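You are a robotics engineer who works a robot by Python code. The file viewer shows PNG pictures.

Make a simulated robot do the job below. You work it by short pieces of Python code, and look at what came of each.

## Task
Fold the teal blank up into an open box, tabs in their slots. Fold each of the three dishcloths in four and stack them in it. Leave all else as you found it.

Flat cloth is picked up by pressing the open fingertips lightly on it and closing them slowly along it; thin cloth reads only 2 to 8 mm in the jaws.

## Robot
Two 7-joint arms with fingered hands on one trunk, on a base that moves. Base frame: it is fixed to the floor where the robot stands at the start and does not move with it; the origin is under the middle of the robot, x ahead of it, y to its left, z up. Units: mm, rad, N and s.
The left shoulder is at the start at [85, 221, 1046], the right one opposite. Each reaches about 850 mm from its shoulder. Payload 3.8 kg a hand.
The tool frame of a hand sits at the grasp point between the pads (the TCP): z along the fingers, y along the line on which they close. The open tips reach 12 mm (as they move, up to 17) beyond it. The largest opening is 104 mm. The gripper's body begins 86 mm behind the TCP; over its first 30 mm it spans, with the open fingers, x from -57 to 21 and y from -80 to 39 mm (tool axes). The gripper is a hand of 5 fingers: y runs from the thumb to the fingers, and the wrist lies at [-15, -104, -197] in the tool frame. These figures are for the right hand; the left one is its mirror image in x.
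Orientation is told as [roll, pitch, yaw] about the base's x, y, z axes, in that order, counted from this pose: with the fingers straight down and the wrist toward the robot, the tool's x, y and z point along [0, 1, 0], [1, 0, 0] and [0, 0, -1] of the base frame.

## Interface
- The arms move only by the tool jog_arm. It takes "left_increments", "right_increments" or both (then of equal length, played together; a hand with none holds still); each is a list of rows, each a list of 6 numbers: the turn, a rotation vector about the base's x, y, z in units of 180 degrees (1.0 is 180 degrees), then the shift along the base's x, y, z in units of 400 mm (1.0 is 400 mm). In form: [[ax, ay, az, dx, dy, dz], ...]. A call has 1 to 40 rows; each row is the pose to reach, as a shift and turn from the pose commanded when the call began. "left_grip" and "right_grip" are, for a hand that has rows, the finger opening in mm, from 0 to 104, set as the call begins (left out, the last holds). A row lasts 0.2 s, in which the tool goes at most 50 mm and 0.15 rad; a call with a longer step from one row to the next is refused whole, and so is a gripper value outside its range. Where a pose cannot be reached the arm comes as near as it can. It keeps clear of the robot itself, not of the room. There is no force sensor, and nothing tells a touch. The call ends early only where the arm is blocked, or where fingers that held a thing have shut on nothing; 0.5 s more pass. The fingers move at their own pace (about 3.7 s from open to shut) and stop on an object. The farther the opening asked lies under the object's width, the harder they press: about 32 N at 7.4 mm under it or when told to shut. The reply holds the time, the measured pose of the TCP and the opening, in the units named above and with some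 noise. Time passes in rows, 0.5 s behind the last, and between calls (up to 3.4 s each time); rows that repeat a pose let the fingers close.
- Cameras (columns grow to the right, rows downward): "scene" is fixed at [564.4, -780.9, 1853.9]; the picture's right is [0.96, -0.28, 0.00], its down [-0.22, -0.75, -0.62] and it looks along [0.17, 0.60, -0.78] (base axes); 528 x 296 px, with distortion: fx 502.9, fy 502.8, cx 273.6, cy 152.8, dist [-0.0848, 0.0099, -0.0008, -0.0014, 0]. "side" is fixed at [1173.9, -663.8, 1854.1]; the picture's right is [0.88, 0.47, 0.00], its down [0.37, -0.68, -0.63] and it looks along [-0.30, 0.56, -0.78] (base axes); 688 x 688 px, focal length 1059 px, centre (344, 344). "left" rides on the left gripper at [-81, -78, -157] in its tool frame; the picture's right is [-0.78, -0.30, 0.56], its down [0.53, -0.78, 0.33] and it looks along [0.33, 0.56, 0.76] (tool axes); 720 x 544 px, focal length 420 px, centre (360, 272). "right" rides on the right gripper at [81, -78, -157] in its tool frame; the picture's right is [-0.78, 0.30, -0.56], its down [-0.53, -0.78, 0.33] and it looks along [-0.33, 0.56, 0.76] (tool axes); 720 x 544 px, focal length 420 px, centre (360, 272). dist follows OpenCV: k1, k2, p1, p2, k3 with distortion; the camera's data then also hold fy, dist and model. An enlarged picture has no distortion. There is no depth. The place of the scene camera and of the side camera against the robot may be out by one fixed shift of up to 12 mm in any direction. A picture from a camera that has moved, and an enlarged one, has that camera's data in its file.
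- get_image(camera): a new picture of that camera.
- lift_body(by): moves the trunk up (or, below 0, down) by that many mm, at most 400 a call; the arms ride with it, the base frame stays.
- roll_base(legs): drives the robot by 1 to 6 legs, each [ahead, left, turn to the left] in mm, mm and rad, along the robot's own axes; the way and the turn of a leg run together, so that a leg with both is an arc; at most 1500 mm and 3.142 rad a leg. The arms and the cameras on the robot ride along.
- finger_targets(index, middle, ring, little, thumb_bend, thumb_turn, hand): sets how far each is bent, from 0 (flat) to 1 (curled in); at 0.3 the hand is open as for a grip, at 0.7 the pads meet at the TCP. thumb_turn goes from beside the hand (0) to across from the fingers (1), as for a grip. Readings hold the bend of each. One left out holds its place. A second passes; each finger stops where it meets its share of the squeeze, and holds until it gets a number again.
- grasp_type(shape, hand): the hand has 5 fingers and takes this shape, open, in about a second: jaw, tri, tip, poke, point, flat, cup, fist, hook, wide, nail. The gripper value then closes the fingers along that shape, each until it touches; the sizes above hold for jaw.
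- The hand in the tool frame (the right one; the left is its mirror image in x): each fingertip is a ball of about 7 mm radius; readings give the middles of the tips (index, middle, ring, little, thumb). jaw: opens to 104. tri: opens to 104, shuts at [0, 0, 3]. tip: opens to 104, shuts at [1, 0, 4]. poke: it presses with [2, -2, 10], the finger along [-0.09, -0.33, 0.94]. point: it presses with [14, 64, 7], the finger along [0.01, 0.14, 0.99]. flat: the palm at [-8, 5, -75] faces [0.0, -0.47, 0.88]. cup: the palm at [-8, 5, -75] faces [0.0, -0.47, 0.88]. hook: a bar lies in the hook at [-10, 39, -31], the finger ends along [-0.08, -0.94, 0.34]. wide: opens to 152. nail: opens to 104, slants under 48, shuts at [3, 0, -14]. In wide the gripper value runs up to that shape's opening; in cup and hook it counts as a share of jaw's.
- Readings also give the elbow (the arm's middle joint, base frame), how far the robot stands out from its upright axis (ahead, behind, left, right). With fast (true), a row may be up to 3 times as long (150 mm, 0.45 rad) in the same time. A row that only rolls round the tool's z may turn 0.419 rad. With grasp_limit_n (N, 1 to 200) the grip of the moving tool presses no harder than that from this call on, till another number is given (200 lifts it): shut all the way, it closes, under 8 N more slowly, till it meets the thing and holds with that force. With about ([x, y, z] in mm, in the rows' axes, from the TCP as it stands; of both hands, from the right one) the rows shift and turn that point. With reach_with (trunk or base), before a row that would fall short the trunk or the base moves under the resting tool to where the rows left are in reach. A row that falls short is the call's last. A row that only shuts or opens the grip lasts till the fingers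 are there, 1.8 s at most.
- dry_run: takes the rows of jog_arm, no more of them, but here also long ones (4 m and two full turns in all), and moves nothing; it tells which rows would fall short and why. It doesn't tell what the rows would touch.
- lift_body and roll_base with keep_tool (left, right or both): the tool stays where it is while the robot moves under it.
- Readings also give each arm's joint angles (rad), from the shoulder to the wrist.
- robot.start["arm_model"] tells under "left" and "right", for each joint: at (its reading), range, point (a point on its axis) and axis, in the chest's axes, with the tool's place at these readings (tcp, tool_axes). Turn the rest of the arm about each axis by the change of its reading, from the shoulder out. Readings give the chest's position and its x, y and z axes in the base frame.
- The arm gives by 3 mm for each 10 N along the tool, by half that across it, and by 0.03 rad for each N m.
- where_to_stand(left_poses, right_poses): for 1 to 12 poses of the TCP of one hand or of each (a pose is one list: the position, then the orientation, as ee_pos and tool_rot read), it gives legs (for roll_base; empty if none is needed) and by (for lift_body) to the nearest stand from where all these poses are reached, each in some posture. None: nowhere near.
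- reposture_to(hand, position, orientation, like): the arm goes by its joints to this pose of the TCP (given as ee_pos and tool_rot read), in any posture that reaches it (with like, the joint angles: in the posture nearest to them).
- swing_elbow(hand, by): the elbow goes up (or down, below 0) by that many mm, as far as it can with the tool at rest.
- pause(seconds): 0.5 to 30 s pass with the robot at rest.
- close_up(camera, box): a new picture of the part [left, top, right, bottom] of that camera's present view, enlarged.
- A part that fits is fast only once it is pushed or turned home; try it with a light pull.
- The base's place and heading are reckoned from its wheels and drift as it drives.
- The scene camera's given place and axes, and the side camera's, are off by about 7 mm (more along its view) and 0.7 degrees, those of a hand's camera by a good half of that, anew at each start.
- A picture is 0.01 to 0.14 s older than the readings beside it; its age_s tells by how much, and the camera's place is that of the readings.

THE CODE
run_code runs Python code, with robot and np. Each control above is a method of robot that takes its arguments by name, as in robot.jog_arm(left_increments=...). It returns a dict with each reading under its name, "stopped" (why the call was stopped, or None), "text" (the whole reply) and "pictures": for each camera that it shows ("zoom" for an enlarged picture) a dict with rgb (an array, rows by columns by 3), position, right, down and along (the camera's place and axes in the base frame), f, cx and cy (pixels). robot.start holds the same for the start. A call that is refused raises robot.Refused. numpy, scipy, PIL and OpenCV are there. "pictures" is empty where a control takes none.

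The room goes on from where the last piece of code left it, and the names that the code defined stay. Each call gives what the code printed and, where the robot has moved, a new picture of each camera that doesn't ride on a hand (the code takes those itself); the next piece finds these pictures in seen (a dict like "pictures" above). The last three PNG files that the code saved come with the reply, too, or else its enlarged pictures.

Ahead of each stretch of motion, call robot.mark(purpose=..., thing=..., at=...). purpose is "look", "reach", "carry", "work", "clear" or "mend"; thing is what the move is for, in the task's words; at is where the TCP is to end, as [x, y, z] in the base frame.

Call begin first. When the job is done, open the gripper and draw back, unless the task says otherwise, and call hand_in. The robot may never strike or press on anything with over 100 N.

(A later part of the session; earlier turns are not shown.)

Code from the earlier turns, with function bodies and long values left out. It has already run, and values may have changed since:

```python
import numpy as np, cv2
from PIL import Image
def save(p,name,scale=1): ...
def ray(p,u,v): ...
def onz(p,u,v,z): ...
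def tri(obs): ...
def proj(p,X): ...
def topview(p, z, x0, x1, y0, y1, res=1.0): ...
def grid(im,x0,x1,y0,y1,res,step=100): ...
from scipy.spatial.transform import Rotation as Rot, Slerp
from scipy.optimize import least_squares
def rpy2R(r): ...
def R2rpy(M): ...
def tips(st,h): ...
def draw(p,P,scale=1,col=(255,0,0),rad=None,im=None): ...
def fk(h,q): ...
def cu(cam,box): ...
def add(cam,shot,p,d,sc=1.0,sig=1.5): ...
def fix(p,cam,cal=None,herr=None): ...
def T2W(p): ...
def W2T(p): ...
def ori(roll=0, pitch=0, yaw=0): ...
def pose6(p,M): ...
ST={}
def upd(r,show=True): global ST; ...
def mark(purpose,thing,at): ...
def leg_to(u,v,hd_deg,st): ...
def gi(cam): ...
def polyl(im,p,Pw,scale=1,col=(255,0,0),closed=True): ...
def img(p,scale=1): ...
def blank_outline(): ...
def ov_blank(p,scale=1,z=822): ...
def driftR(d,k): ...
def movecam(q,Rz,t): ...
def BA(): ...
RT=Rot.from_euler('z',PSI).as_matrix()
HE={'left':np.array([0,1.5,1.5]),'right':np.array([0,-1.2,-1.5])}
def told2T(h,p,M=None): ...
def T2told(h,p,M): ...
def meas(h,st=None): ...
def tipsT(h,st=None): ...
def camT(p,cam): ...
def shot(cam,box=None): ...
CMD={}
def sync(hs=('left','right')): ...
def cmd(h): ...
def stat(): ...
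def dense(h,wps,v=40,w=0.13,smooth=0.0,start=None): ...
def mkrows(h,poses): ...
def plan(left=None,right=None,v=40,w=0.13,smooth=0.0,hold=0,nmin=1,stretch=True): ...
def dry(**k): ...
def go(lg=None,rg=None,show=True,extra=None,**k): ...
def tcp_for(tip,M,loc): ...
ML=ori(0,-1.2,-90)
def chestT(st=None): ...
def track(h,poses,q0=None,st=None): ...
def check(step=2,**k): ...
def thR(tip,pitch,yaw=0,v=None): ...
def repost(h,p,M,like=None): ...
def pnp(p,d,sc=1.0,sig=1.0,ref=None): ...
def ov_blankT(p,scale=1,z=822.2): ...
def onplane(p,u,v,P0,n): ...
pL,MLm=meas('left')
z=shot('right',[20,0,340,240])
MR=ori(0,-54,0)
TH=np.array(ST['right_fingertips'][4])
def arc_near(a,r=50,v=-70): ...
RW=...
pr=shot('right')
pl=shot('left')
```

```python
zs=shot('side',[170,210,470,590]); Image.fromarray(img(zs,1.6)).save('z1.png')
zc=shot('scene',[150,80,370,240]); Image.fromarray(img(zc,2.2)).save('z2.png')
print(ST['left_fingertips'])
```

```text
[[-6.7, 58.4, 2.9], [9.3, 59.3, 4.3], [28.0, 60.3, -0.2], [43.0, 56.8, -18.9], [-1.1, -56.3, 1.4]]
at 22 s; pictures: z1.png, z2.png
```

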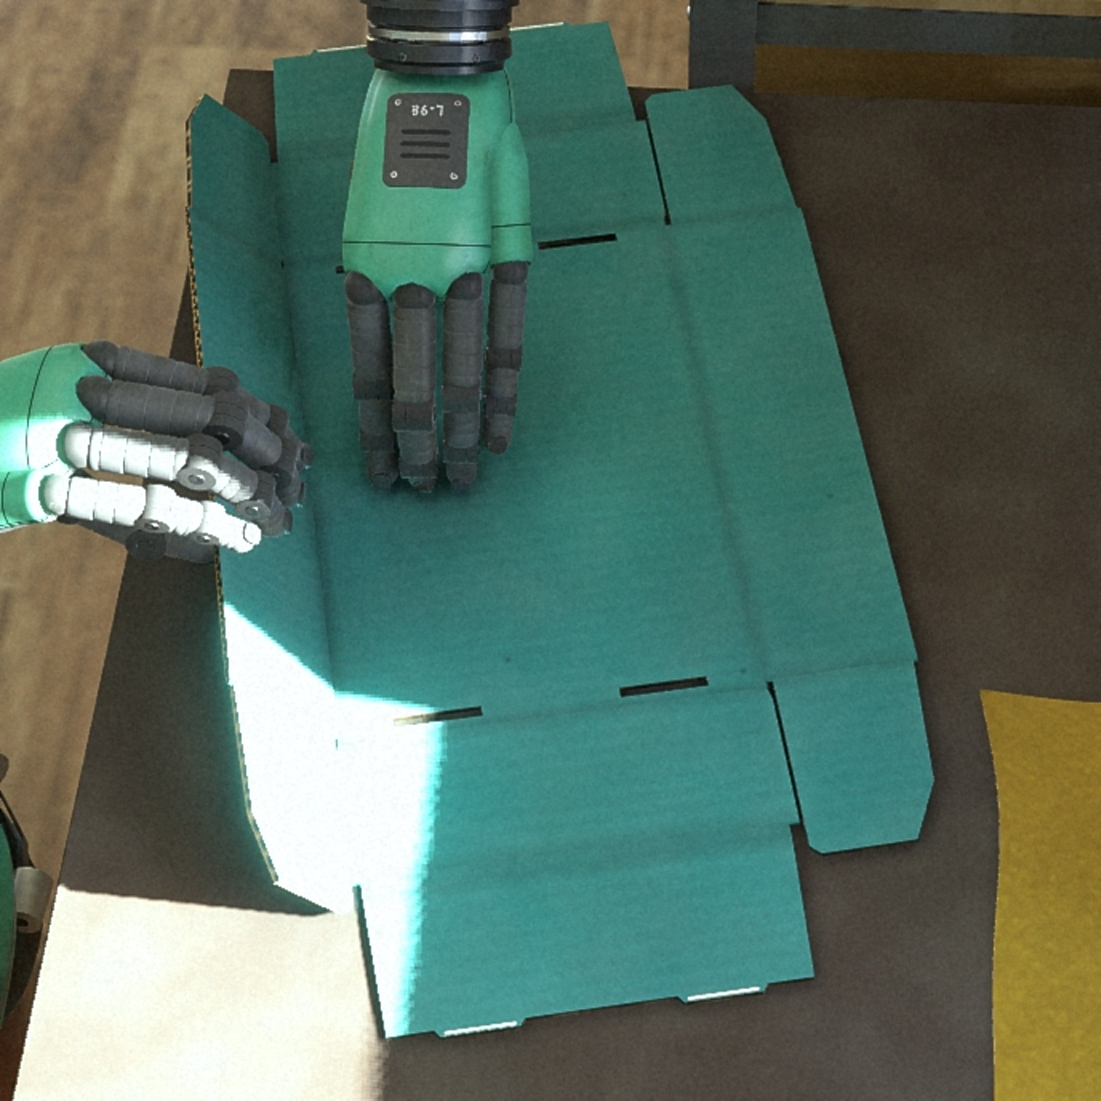

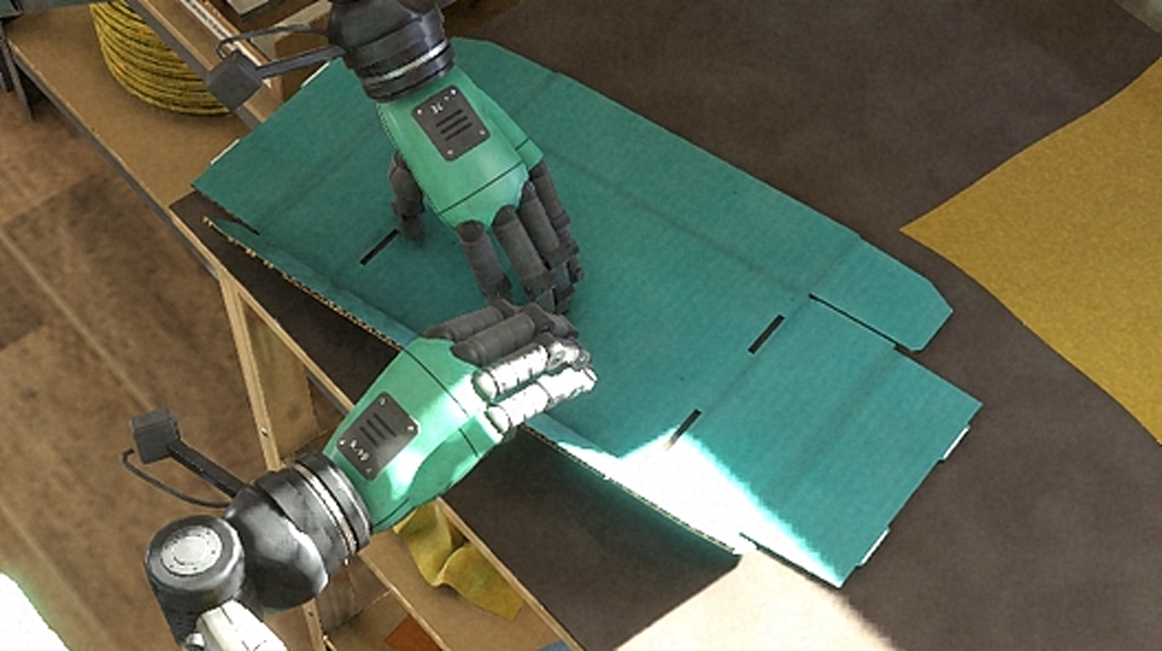

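```python
BOX=dict(u=0,v=0,z=822.2,yaw=0,rx=0,ry=0,N=0,F=0,NL=0,NR=0,FL=0,FR=0,oL=0,oR=0,iL=0,iR=0)
HX,HY,HE_,WH,OH,TS,IH=88.,126.5,125.,61.,62.5,7.,62.3
rad=np.radians
def Bframe(b): return np.array([b['u'],b['v'],b['z']]),Rot.from_euler('xyz',rad([b['rx'],b['ry'],b['yaw']])).as_matrix()
def B2T(p,b=None):
    o,M=Bframe(b or BOX); return o+np.array(p,float)@M.T
def T2B(p,b=None):
    o,M=Bframe(b or BOX); return (np.array(p,float)-o)@M
SG={'N':-1,'F':1,'L':1,'R':-1}
def p_wall(b,S,d,y,n=0):
    s_=SG[S];a=rad(b[S]); return np.array([s_*(HX+d*np.cos(a)-n*np.sin(a)),y,d*np.sin(a)+n*np.cos(a)])
def p_ear(b,S,E,d,l,n=0):
    e=SG[E];bb=rad(b[S+E]); return p_wall(b,S,d,e*(HE_+l*np.cos(bb)-n*np.sin(bb)),l*np.sin(bb)+n*np.cos(bb))
def p_out(b,E,x,d,n=0):
    e=SG[E];a=rad(b['o'+E]); return np.array([x,e*(HY+d*np.cos(a)-n*np.sin(a)),d*np.sin(a)+n*np.cos(a)])
def p_in(b,E,x,d,n=0):
    e=SG[E];a1=rad(b['o'+E]+b['i'+E]/2);a2=rad(b['o'+E]+b['i'+E])
    return p_out(b,E,x,OH)+np.array([0,e*(TS*np.cos(a1)+d*np.cos(a2)-n*np.sin(a2)),TS*np.sin(a1)+d*np.sin(a2)+n*np.cos(a2)])
def bpt(b,n):
    k,S,E=n[:-2],n[-2],n[-1]; s_,e=SG[S],SG[E]
    return {'slot':lambda:np.array([s_*45.8,e*121.6,0]),'slotO':lambda:np.array([s_*63.4,e*121.6,0]),'slotI':lambda:np.array([s_*28.3,e*121.6,0]),'base':lambda:np.array([s_*88,e*126.4,0]),
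     'wall':lambda:p_wall(b,S,WH,e*125.5),'earA':lambda:p_ear(b,S,E,43.3,82.2),'earC':lambda:p_ear(b,S,E,55.4,57.6),'earB':lambda:p_ear(b,S,E,5,82.2),
     'outer':lambda:p_out(b,E,s_*87.5,65),'inner':lambda:p_in(b,E,s_*80.6,IH),'itop':lambda:p_in(b,E,s_*80.6,0),'tab':lambda:p_in(b,E,s_*45.8,IH+2)}[k]()
def box_lines(b):
    Ls=[[np.array([x,y,0]) for x,y in((-HX,-HY),(HX,-HY),(HX,HY),(-HX,HY))]]
    for S in 'NF':
        Ls.append([p_wall(b,S,d,y) for d,y in((0,-125.5),(WH,-125.5),(WH,125.5),(0,125.5))])
        for E in 'LR':
            Ls.append([p_ear(b,S,E,d,l) for d,l in((2,0),(2,79),(5,82.2),(43.3,82.2),(55.4,57.6),(57.5,0))])
            Ls.append([np.array([SG[S]*x,SG[E]*y,0]) for x,y in((28.3,119.6),(63.4,119.6),(63.4,123.8),(28.3,123.8))])
    for E in 'LR':
        Ls.append([p_out(b,E,x,d) for x,d in((-87.5,0),(-87.5,OH),(87.5,OH),(87.5,0))])
        Ls.append([p_in(b,E,x,d) for x,d in((-80.6,0),(-80.6,IH),(-62,IH),(-60,IH+3.5),(-32,IH+3.5),(-30,IH),(30,IH),(32,IH+3.5),(60,IH+3.5),(62,IH),(80.6,IH),(80.6,0))])
    return [B2T(np.array(l),b) for l in Ls]
def ov(p,scale=1,b=None,hands=True,col=(255,0,0)):
    im=img(p,scale)
    for l in box_lines(b or BOX):
        for i in range(len(l)): polyl(im,p,[l[i],l[(i+1)%len(l)]],scale,col,closed=False)
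    if hands: draw(p,np.vstack([tipsT('left'),tipsT('right')]),scale,col=(255,255,0),rad=7,im=im)
    return im
def fit(obs,free,prior=None):
    b=dict(BOX); x0=np.array([b[k] for k in free],float); prior=prior or {}
    def res(x):
        b.update(zip(free,x)); r=[]
        for p,sc,d in obs:
            for n,uv in d.items():
                X=B2T(bpt(b,n),b); dist=(X-p['position'])@p['along']
                r+=list((proj(p,X)[0]-np.array(uv)/sc)*dist/p['f'])
        r+=[(b[k]-m)/sg for k,(m,sg) in prior.items()]
        return np.array(r+list((x-x0)*0.005))
    sol=least_squares(res,x0,loss='soft_l1'); b.update(zip(free,sol.x)); BOX.update(b)
    i=0; bad=[]
    for p,sc,d in obs:
        for n in d:
            e=np.linalg.norm(sol.fun[i:i+2]); i+=2
            if e>2.5: bad.append((n,round(e,1)))
    print({k:round(float(BOX[k]),1) for k in free},'rms',np.sqrt(np.mean(sol.fun[:i]**2)).round(2),bad)
POSE=['u','v','z','yaw','rx','ry']
BOX['N']=60
fit([(zs,1.6,dict(slotFL=(577,241),slotFR=(663,687),slotNR=(438,716),baseFL=(668,223),baseFR=(771,683),baseNL=(283,264),baseNR=(337,743),innerNL=(274,59),innerFL=(608,22),innerNR=(387,1037),innerFR=(814,976),earAFL=(731,86),earAFR=(918,838),earCFR=(933,780),earANL=(207,96),earCNL=(189,123),earANR=(277,880),wallFR=(917,660),wallFL=(803,209))),
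     (zc,2.2,dict(slotNL=(379,248),slotFR=(766,334),slotNR=(684,429),baseFR=(811,297),innerNL=(191,183),innerFR=(982,404),innerNR=(840,587),earAFR=(953,311),earANL=(205,217),earANR=(738,553)))],POSE+['N','F','oL','oR','NL','NR'])
Image.fromarray(ov(zs,1.6)).save('z1.png'); Image.fromarray(ov(pl,1.3)).save('z2.png')
```

```text
{'u': 32.3, 'v': 10.1, 'z': 822.3, 'yaw': 12.7, 'rx': -0.3, 'ry': 0.2, 'N': 52.0, 'F': 0.8, 'oL': 1.4, 'oR': -0.1, 'NL': 1.4, 'NR': 0.5} rms 0.8 [('baseNL', np.float64(3.0)), ('earANR', np.float64(2.6))]
at 22 s; pictures: z1.png, z2.png
```

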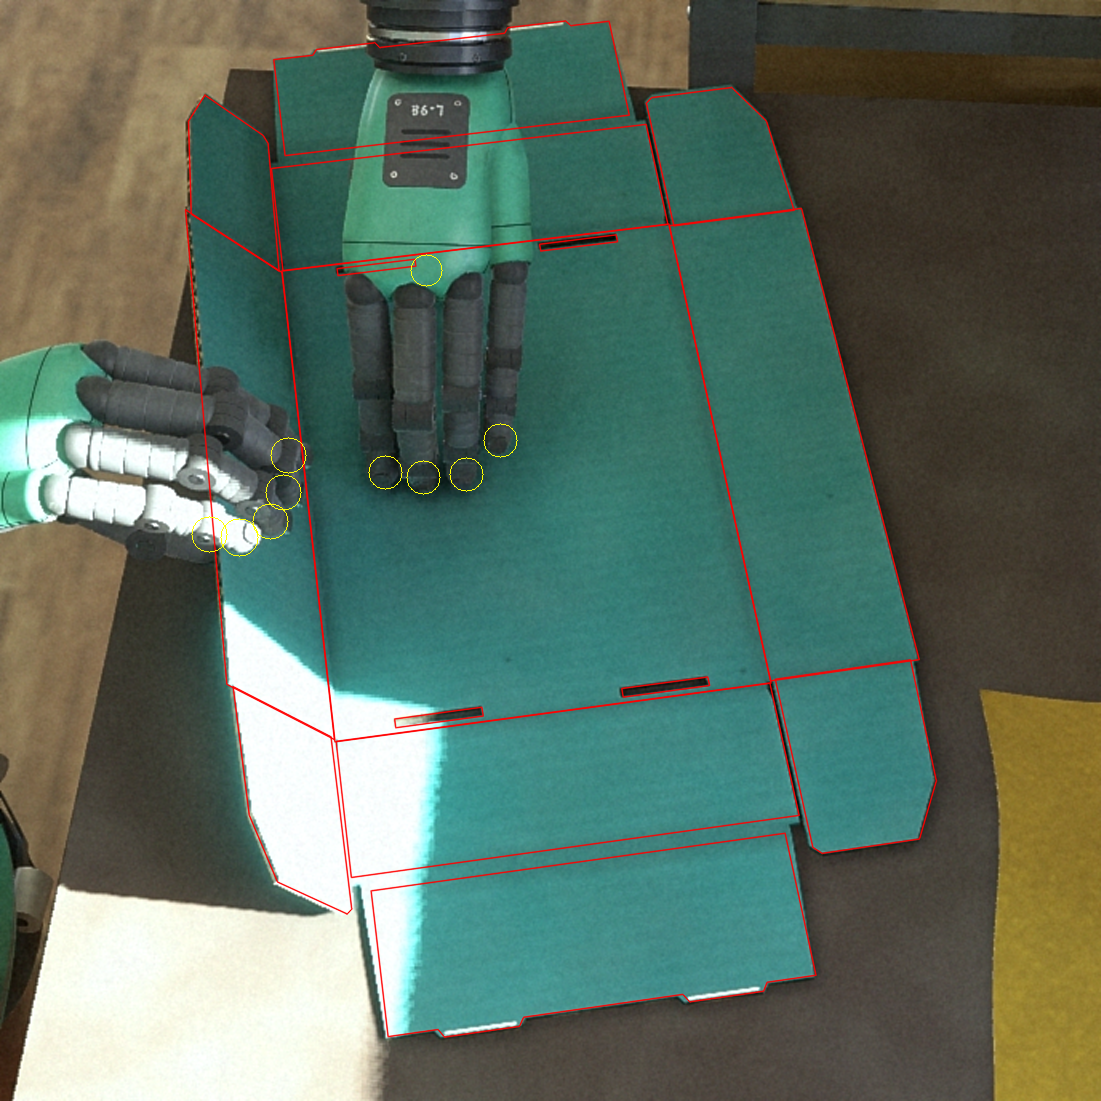

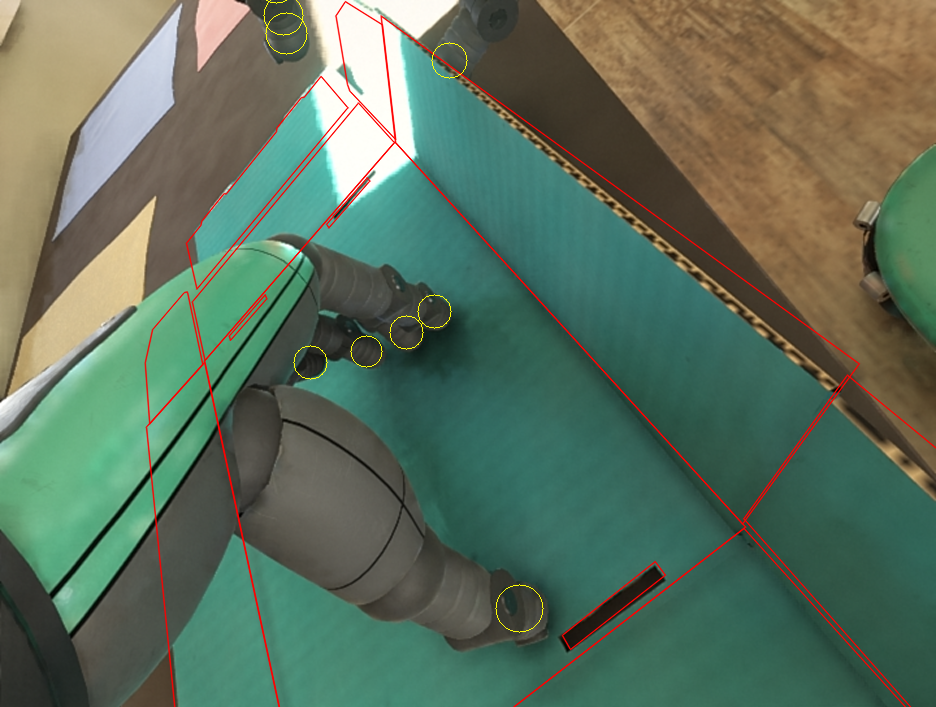

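```python
mark('mend','teal blank, near wall',[-190,-40,915])
go(right=[([-110,-68,893],ori(0,-50,0),20),([-190,-40,915],ori(0,-12,10))],smooth=0.6)
upd(robot.grasp_type(shape='flat',hand='right')); print(ST['right_fingertips'])
zs=shot('side',[170,210,470,590]); pl=shot('left'); pr=shot('right')
Image.fromarray(ov(zs,1.6)).save('z1.png'); Image.fromarray(ov(pl,1.3)).save('z2.png'); Image.fromarray(ov(pr,1.3)).save('z3.png')
```

```text
left T [-15.1  55.2 832.3] [  0.2  -1.4 -89.9] lag [-0.1  0.2  3.8] [-0.2 -0.2  0.1] w 93.0 jaw [0.3, 0.3, 0.3, 0.3, 0.38, 0.97] q [0.97, 0.61, -0.96, 1.48, 1.52, -1.24, -0.96] elb [-273.  346. 1017.]
right T [-161.   -49.2  906.5] [ -1.  -25.6   6.8] lag [29.  -9.2 -8.5] [  1.1 -13.6  -3.5] w 50.0 jaw [0.51, 0.5, 0.51, 0.51, 0.51, 1.0] q [0.74, 0.69, -1.39, 2.51, -0.34, -1.65, 1.29] elb [-337. -407.  975.]
t 23.7 base T [-523.5  -19. ] -0.7 chest [-518.9  -20.2 1174.8] bow 6.6 [-247.0, 210.0]
left T [-14.9  54.7 832.2] [  0.2  -1.3 -89.9] lag [ 0.1 -0.3  3.7] [-0.1 -0.2  0.1] w 93.0 jaw [0.3, 0.3, 0.3, 0.3, 0.38, 0.97] q [0.97, 0.61, -0.96, 1.48, 1.52, -1.24, -0.96] elb [-272.  345. 1017.]
right T [-160.7  -49.4  906.4] [ -1.  -25.7   6.8] lag [29.3 -9.4 -8.6] [  1.1 -13.7  -3.5] w 96.0 flat [0.05, 0.05, 0.05, 0.06, 0.34, 0.1] q [0.74, 0.69, -1.39, 2.51, -0.34, -1.65, 1.29] elb [-337. -407.  975.]
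t 24.6 base T [-523.5  -19. ] -0.7 chest [-518.8  -20.4 1174.8] bow 6.7 [-247.0, 210.0]
[[11.3, 90.4, -18.7], [-11.0, 98.6, -12.0], [-31.4, 92.3, -18.1], [-53.7, 71.9, -33.2], [46.7, 52.3, -46.1]]
at 25 s; pictures: scene, side, z1.png, z2.png, z3.png
```

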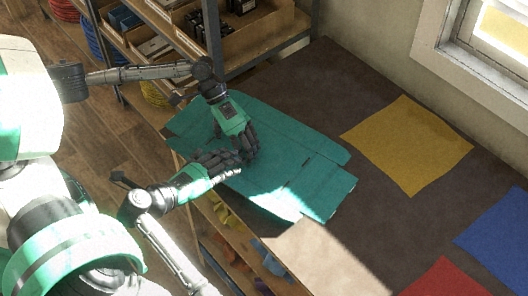

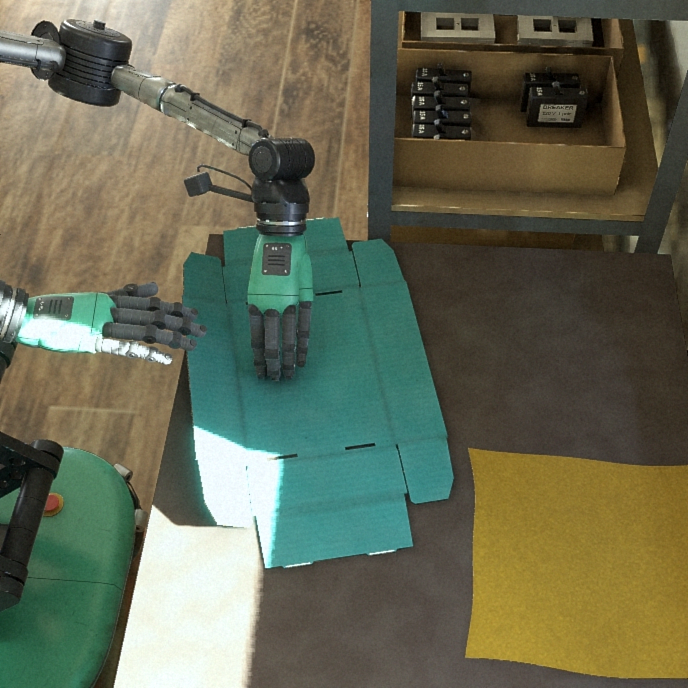

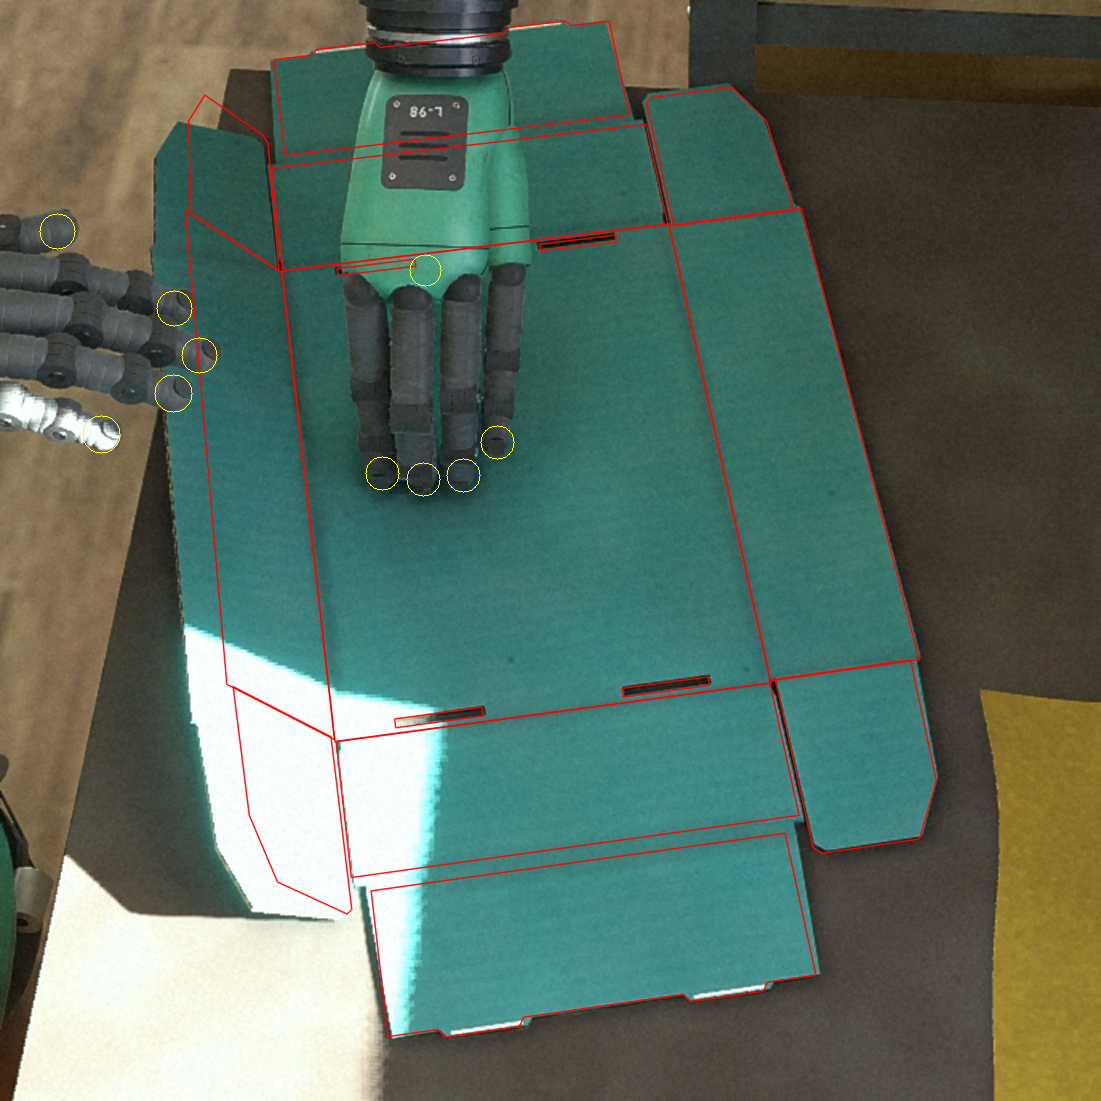

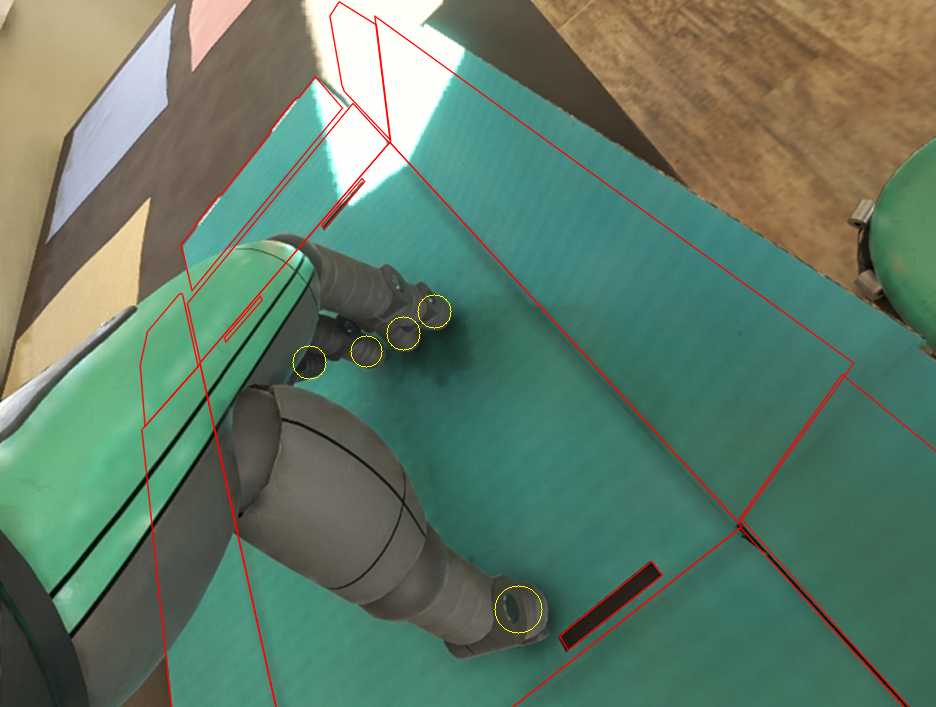

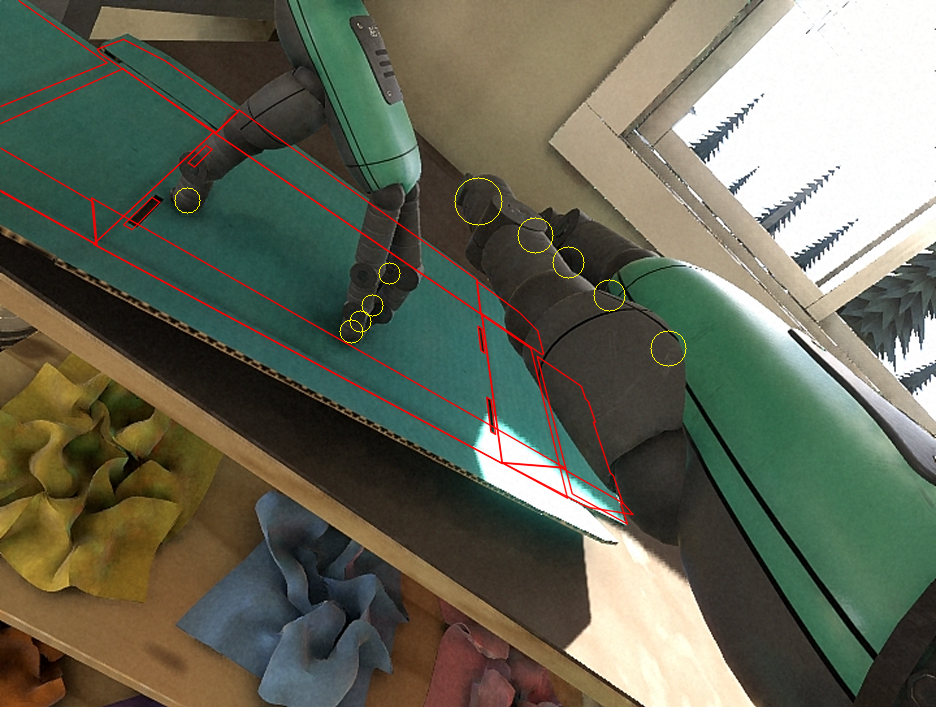

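```python
fit([(zs,1.6,dict(slotFL=(577,241),slotFR=(666,686),baseFL=(667,222),baseFR=(773,682),innerNL=(272,60),innerFL=(607,21),innerNR=(390,1038),innerFR=(820,973),earANL=(179,122),earCNL=(154,157),wallNL=(151,247),earANR=(250,910),earCNR=(216,847))),
     (pr,1.3,dict(wallNL=(56,257),earANR=(617,541),slotNL=(146,211))),(pl,1.3,dict(slotNL=(610,606),wallNL=(925,345)))],['u','v','yaw','N'])
r=robot.dry_run(right_increments=[[0]*6],left_increments=[[0]*6]); print(r['text']); print(r.keys())
print(tips(ST,'right').round(),tips(ST,'left').round())
```

```text
{'u': 32.7, 'v': 10.1, 'yaw': 12.9, 'N': 26.1} rms 0.88 [('wallNL', np.float64(3.1))]
every row is in reach
left fingertips at the last pose, as now bent (base frame): [[698.0, -32.0, 827.0], [714.0, -25.0, 826.0], [730.0, -19.0, 830.0], [742.0, -10.0, 849.0], [657.0, 75.0, 825.0]]
right fingertips at the last pose, as now bent (base frame): [[654.0, -77.0, 972.0], [675.0, -90.0, 973.0], [679.0, -115.0, 973.0], [668.0, -147.0, 976.0], [600.0, -75.0, 975.0]]
dict_keys(['stopped', 'text', 'every row is in reach', 'left fingertips at the last pose, as now bent (base frame)', 'right fingertips at the last pose, as now bent (base frame)', 'pictures'])
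[[ 652.  -79.  965.]
 [ 672.  -93.  963.]
 [ 675. -115.  966.]
 [ 665. -147.  971.]
 [ 594.  -73.  972.]] [[699. -32. 830.]
 [716. -26. 829.]
 [731. -19. 833.]
 [743.  -9. 852.]
 [657.  75. 829.]]
at 27 s; pictures: scene, side
```

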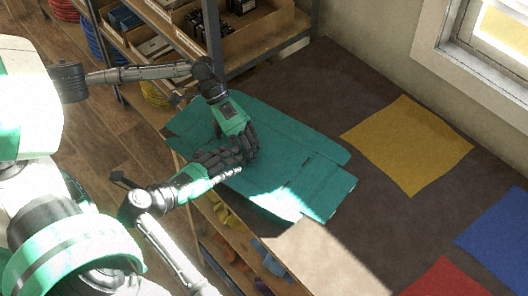

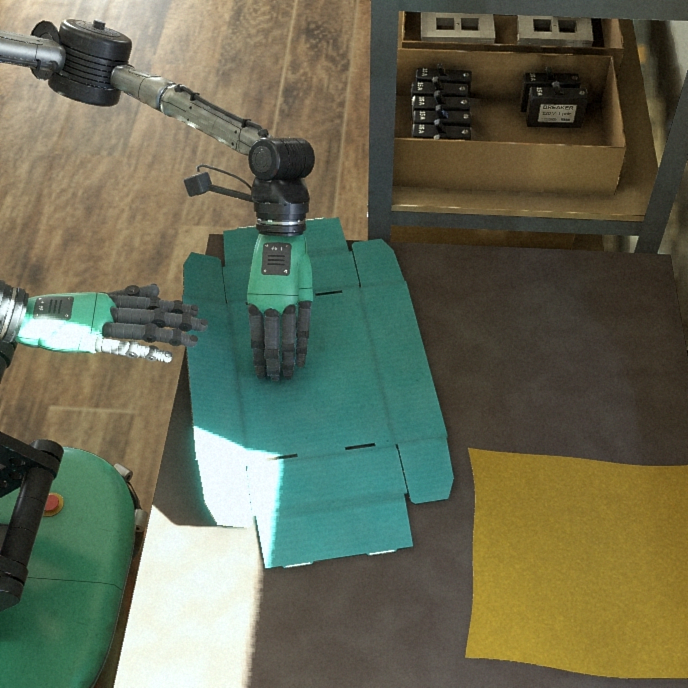

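```python
def resync(hs=('left','right'),n=6):
    rs=np.random.RandomState(0)
    for h in hs:
        A=[]
        for i in range(n):
            d=rs.uniform(-1.5,1.5,3)
            r=robot.dry_run(**{h+'_increments':[[0,0,0]+list(map(float,d/400))]})
            A.append(np.array(r[h+' fingertips at the last pose, as now bent (base frame)'])-d)
        A=np.mean(A,0); Lc=np.array(ST[h+'_fingertips'])
        Rr,_=Rot.align_vectors(A-A.mean(0),Lc-Lc.mean(0)); M=Rr.as_matrix(); p=A.mean(0)-M@Lc.mean(0)
        old=CMD[h]; print(h,'resync shift',p-old[0],np.degrees(Rot.from_matrix(M@old[1].T).as_rotvec()),'rms',np.abs(Lc@M.T+p-A).max().round(2))
        CMD[h]=(p,M)
keep=CMD['left']; resync(); CMD['left']=keep; stat()
_go=go
def go(force=False,**k):
    pk={a:b for a,b in k.items() if a not in('lg','rg','show','extra')}
    pl_=plan(**pk); n=len(next(iter(pl_.values())))
    idx=np.unique(np.linspace(0,n-1,min(n,40)).round().astype(int))
    r=robot.dry_run(**{h+'_increments':mkrows(h,[ps[i] for i in idx]) for h,ps in pl_.items()})
    if 'every row is in reach' not in r['text'] and not force: raise Exception('NOT MOVED (%d rows): '%n+r['text'].split('\nleft fingertips')[0].split('\nright fingertips')[0])
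    r=_go(**k)
    if 'short' in r['text'] or r.get('stopped'): print('!!',r['text'][:400])
    return r
```

```text
left resync shift [-0.6 -0.1 -0. ] [-0.2 -0.5 -0.3] rms 0.44
right resync shift [40.6  7.8 -9. ] [ 10.9 -17.6  -2.7] rms 3.7
left T [-14.9  54.7 832.2] [  0.2  -1.3 -89.9] lag [ 0.1 -0.3  3.7] [-0.1 -0.2  0.1] w 93.0 jaw [0.3, 0.3, 0.3, 0.3, 0.38, 0.97] q [0.97, 0.61, -0.96, 1.48, 1.52, -1.24, -0.96] elb [-272.  345. 1017.]
right T [-160.7  -49.4  906.4] [ -1.  -25.7   6.8] lag [-10.9   0.4   0.4] [-1.2  6.9 -0.9] w 96.0 flat [0.05, 0.05, 0.05, 0.06, 0.34, 0.1] q [0.74, 0.69, -1.39, 2.51, -0.34, -1.65, 1.29] elb [-337. -407.  975.]
t 24.6 base T [-523.5  -19. ] -0.7 chest [-518.8  -20.4 1174.8] bow 6.7 [-247.0, 210.0]
at 29 s; pictures: scene, side
```

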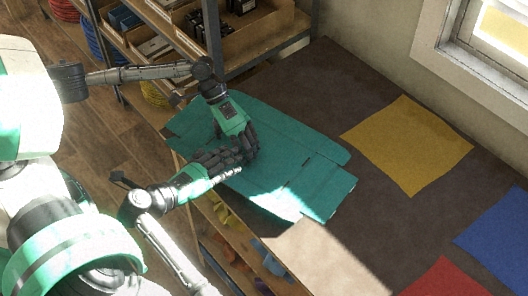

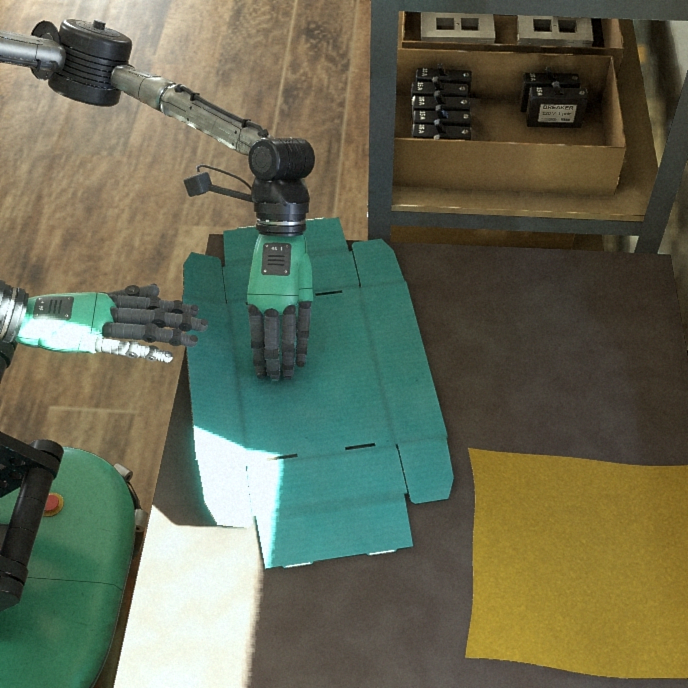

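```python
sync(['right'])
def tips_now(h,n=4):
    rs=np.random.RandomState(0);A=[]
    for i in range(n):
        d=rs.uniform(-1.5,1.5,3); r=robot.dry_run(**{h+'_increments':[[0,0,0]+list(map(float,d/400))]})
        A.append(np.array(r[h+' fingertips at the last pose, as now bent (base frame)'])-d)
    return (np.mean(A,0)-CMD[h][0])@CMD[h][1]
FLAT=tips_now('right'); print(FLAT)
```

```text
[[ 12.2  96.2 -23.6]
 [ -9.7 107.1 -19.9]
 [-32.8  98.2 -23.8]
 [-54.9  76.1 -36.5]
 [ 41.1  57.5 -46.9]]
at 31 s; pictures: scene, side
```

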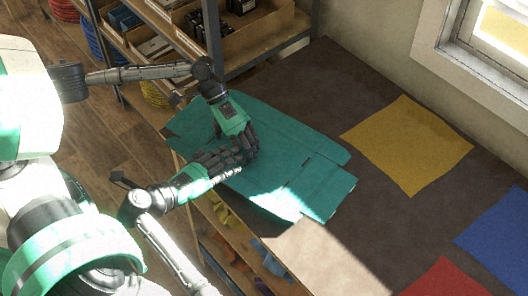

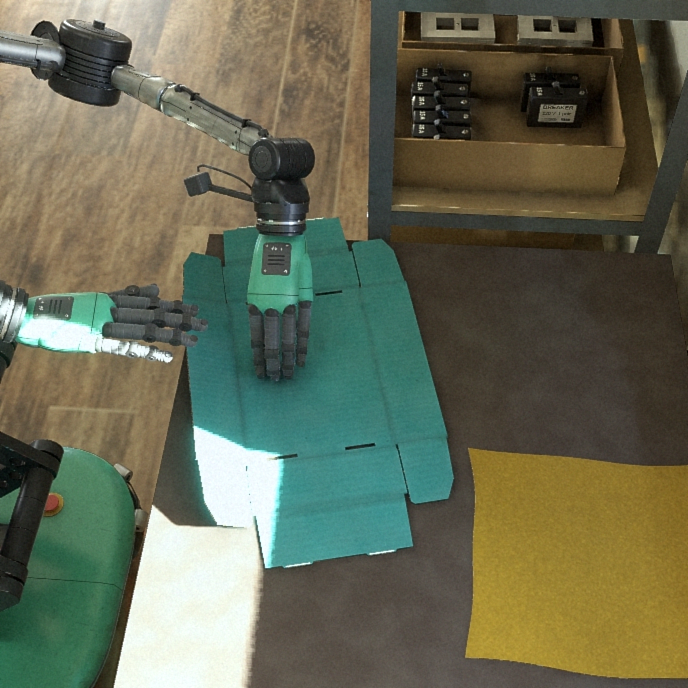

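```python
def oB(roll=0,pitch=0,yaw=0): return Rot.from_euler('z',rad(BOX['yaw'])).as_matrix()@ori(roll,pitch,yaw)
def Bp(x,y,z): # flat box frame, z above board top
    return np.array([BOX['u'],BOX['v'],822.2])+Rot.from_euler('z',rad(BOX['yaw'])).as_matrix()@np.array([x,y,z],float)
MID=FLAT[1]
MR=oB(0,-20,0); ML=oB(0,0,-90)
mark('reach','teal blank, near wall',tcp_for(Bp(-165,0,11),MR,MID))
go(left=[([-15,55,846],None,12),(Bp(-10,0,24),ML,15)],right=[(tcp_for(Bp(-172,0,60),MR,MID),MR,30),(tcp_for(Bp(-168,0,11),MR,MID),MR,20)],smooth=0.6)
upd(robot.grasp_type(shape='wide',hand='left'))
print(ST['left_fingertips']); WIDE=tips_now('left'); print(WIDE); print(tipsT('right'))
```

```text
left T [ 22.7   8.1 846.6] [ -0.1  -0.  -77. ] lag [-0.3  0.3  0.4] [-0.   0.1  0.1] w 98.8 jaw [0.3, 0.3, 0.3, 0.3, 0.34, 0.97] q [1.05, 0.47, -0.99, 1.4, 1.36, -1.16, -0.67] elb [-247.  309. 1022.]
right T [-224.1  -38.7  777.5] [  0.4 -19.9  12.6] lag [ 0.5  0.1 -0.4] [ 0.4  0.1 -0.2] w 0.0 flat [0.0, 0.0, 0.0, 0.0, 0.32, 0.0] q [0.57, 0.76, -1.62, 2.33, -0.56, -1.4, 1.48] elb [-382. -422.  961.]
t 32.5 base T [-523.5  -19. ] -0.7 chest [-518.1  -20.3 1174.6] bow 6.7 [-247.0, 210.0]
left T [ 22.5   8.  846.8] [ -0.1  -0.1 -77. ] lag [-0.4  0.1  0.6] [-0.1  0.1  0.1] w 149.2 wide [0.15, 0.18, 0.15, 0.03, 0.0, 1.0] q [1.05, 0.48, -0.99, 1.4, 1.36, -1.16, -0.67] elb [-248.  309. 1022.]
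right T [-224.2  -38.8  777.8] [  0.4 -19.9  12.6] lag [ 0.5  0.1 -0.1] [ 0.4  0.1 -0.2] w 0.0 flat [0.0, 0.0, 0.0, 0.0, 0.32, 0.0] q [0.57, 0.76, -1.62, 2.33, -0.56, -1.4, 1.48] elb [-382. -422.  961.]
t 33.4 base T [-523.5  -19. ] -0.7 chest [-518.1  -20.3 1174.6] bow 6.7 [-247.0, 210.0]
[[-5.6, 81.8, -12.8], [10.4, 80.2, -10.9], [28.2, 81.7, -14.7], [45.0, 75.0, -33.4], [0.1, -82.0, -14.0]]
[[ -7.2  80.8 -13.8]
 [  9.9  79.7 -11.6]
 [ 26.7  80.9 -15.6]
 [ 43.9  74.8 -35.6]
 [ -0.9 -83.1 -14.6]]
[[-146.7  -10.2  833. ]
 [-130.3  -28.2  832.4]
 [-134.2  -52.3  832.8]
 [-154.7  -79.8  838.1]
 [-197.     8.5  841.4]]
at 33 s; pictures: scene, side
```

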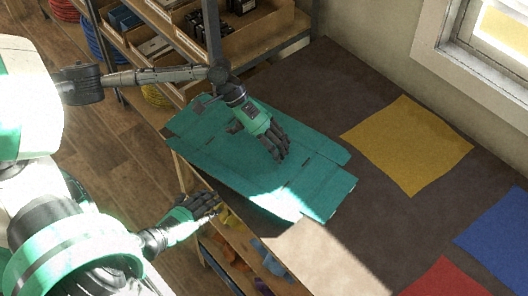

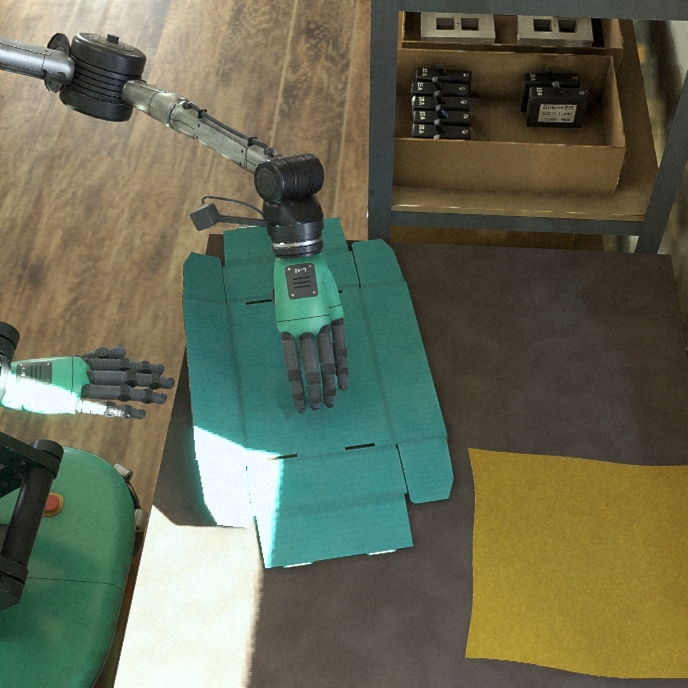

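```python
ML=oB(0,-0.7,-90)
mark('work','teal blank, near wall',tcp_for(Bp(-72,0,47),MR,MID))
go(left=[(Bp(-10,0,0),ML,12),(Bp(-10,0,-12),ML,4)],right=[(tcp_for(Bp(-137,0,10),MR,MID),MR,8)])
print(ST['left_fingertips'])
def arcN(a,r=50,y=0): return Bp(-88-r*np.cos(rad(a)),y,r*np.sin(rad(a)))
go(right=[(tcp_for(arcN(a),MR,MID),MR,10) for a in (20,35,50,65,80,95,110)],smooth=0.3)
print(tipsT('right')[1],ST['left_fingertips'])
BOX['N']=120
zs=shot('side',[170,210,470,590]); pl=shot('left')
Image.fromarray(ov(zs,1.6)).save('z1.png'); Image.fromarray(ov(pl,1.3)).save('z2.png')
```

```text
left T [ 23.    7.5 813.9] [  0.   -0.8 -77. ] lag [ 0.1 -0.4  3.7] [-0.1 -0.   0.1] w 152.0 wide [0.14, 0.16, 0.13, 0.0, 0.0, 1.0] q [1.0, 0.46, -1.0, 1.34, 1.36, -1.1, -0.74] elb [-253.  304. 1010.]
right T [-193.6  -31.8  776.4] [  0.3 -19.9  12.6] lag [ 0.8  0.1 -0.5] [ 0.2  0.2 -0.2] w 0.0 flat [0.0, 0.0, 0.0, 0.0, 0.32, 0.0] q [0.63, 0.72, -1.58, 2.27, -0.48, -1.36, 1.46] elb [-366. -413.  962.]
t 35.0 base T [-523.5  -19. ] -0.7 chest [-518.8  -20.1 1174.5] bow 6.6 [-247.0, 210.0]
[[-6.0, 82.2, -14.2], [10.7, 83.9, -14.6], [28.6, 82.3, -16.6], [44.5, 75.9, -35.8], [-0.2, -84.9, -16.0]]
left T [ 24.8   7.5 815.3] [  0.1  -1.1 -76.9] lag [ 1.9 -0.4  5.1] [-0.4 -0.2  0.2] w 152.0 wide [0.14, 0.16, 0.13, 0.0, 0.0, 1.0] q [1.0, 0.45, -1.0, 1.34, 1.36, -1.1, -0.74] elb [-253.  304. 1010.]
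right T [-131.5  -17.2  811.9] [  0.1 -19.2  13. ] lag [-1.4 -0.  -2. ] [-0.1  0.8  0.1] w 96.0 flat [0.01, 0.02, 0.0, 0.0, 0.32, 0.0] q [0.75, 0.65, -1.45, 2.22, -0.24, -1.34, 1.35] elb [-331. -397.  972.]
t 37.3 base T [-523.5  -18.9] -0.7 chest [-518.7  -20.1 1174.7] bow 6.6 [-247.0, 210.0]
[-39.   -6.8 863. ] [[-6.0, 82.2, -14.2], [11.6, 83.5, -13.0], [28.6, 82.3, -16.6], [44.5, 77.8, -37.6], [-0.4, -84.1, -17.0]]
at 37 s; pictures: scene, side, z1.png, z2.png
```

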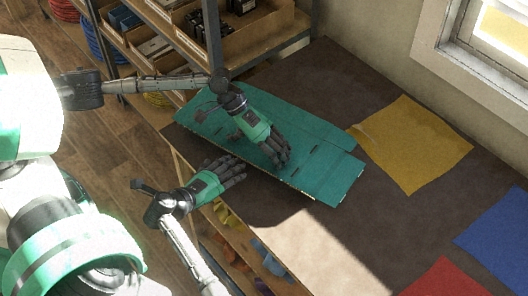

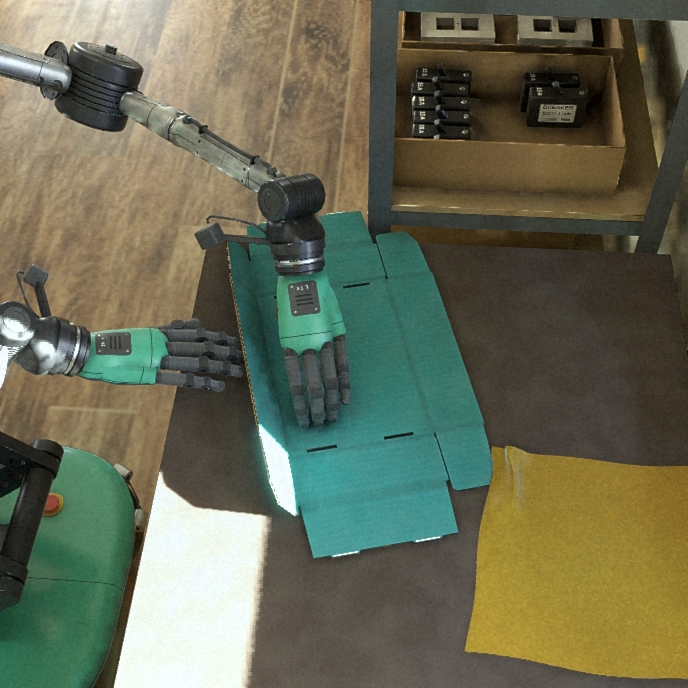

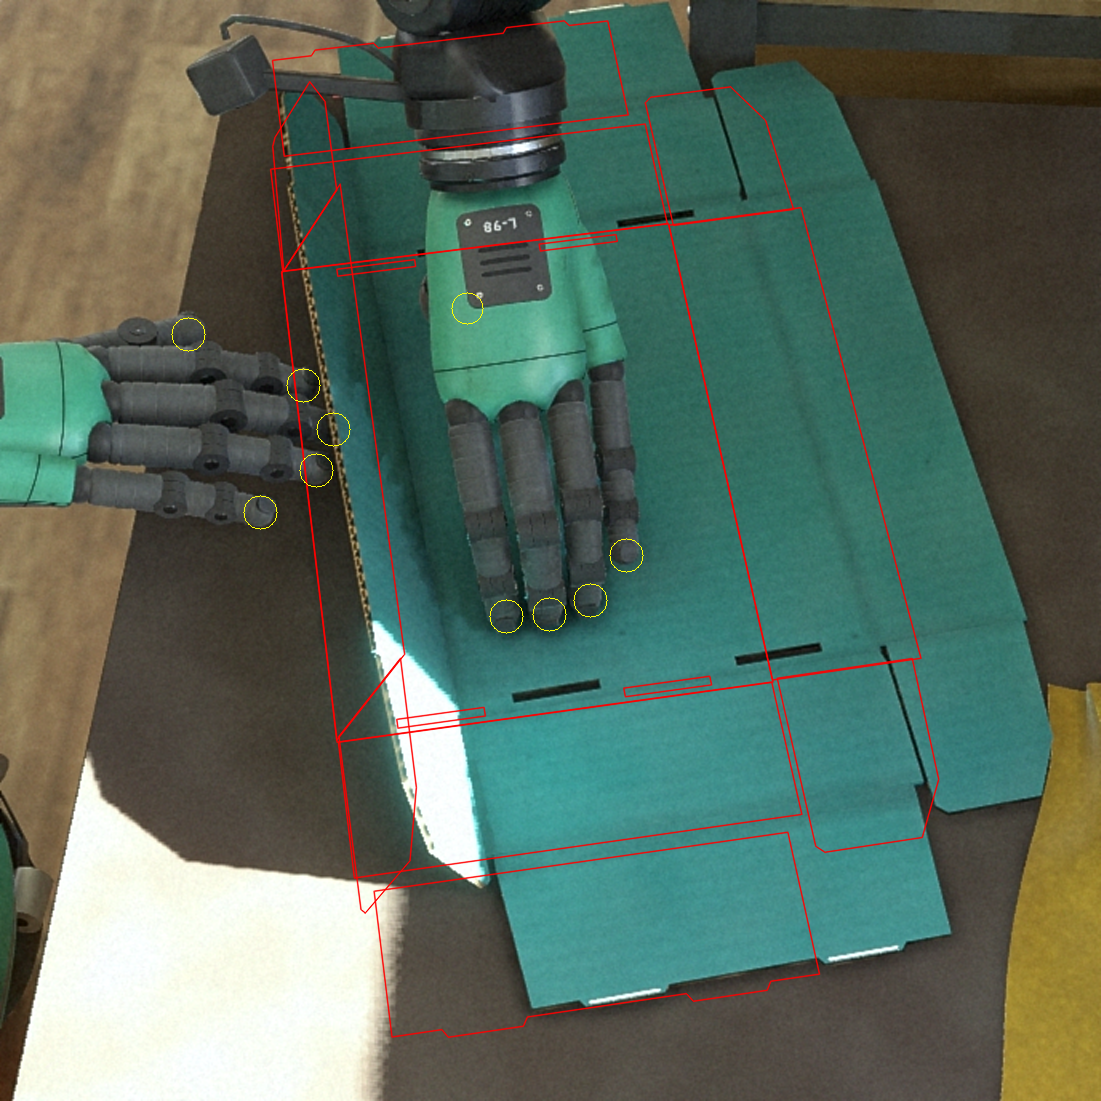

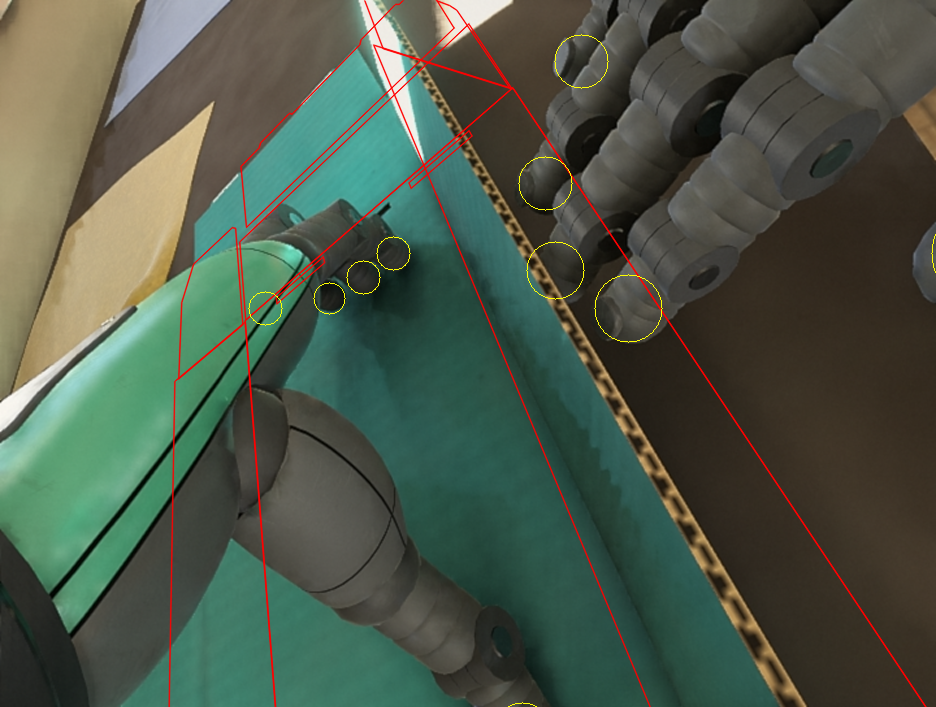

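```python
BOX['N']=75
fit([(zs,1.6,dict(slotFL=(655,218),slotFR=(779,654),slotNR=(556,690),baseFL=(744,198),baseFR=(884,648),innerFL=(668,3),innerNR=(532,1008),innerFR=(951,933),earAFL=(799,61),wallFR=(1026,620),wallFL=(877,180),earCFR=(1052,736),earANR=(431,850),wallNR=(373,650)))],['u','v','yaw','N'])
print('innerFL',B2T(bpt(BOX,'innerFL')),'earAFL',B2T(bpt(BOX,'earAFL')),'earB',B2T(bpt(BOX,'earBFL')))
print(T2B(tipsT('left')),T2B(tipsT('right')))
pr=shot('right')
Image.fromarray(ov(zs,1.6)).save('z1.png'); Image.fromarray(ov(pl,1.3)).save('z2.png'); Image.fromarray(ov(pr,1.3)).save('z3.png')
```

```text
{'u': 72.6, 'v': 25.3, 'yaw': 15.1, 'N': 62.3} rms 0.66 []
innerFL [ 83.  295.7 824. ] earAFL [145.2 259.6 821.6] earB [108.3 249.6 821.1]
[[-59.8 -86.4   8.2]
 [-42.2 -88.4   7.1]
 [-25.2 -87.7  10.8]
 [ -9.2 -83.5  31.8]
 [-48.2  79.6   8.6]] [[-125.5   20.9   44.2]
 [-116.2   -2.1   40.3]
 [-126.1  -24.4   43.5]
 [-150.8  -45.2   48.7]
 [-169.    51.    52.3]]
at 37 s; pictures: z1.png, z2.png, z3.png
```

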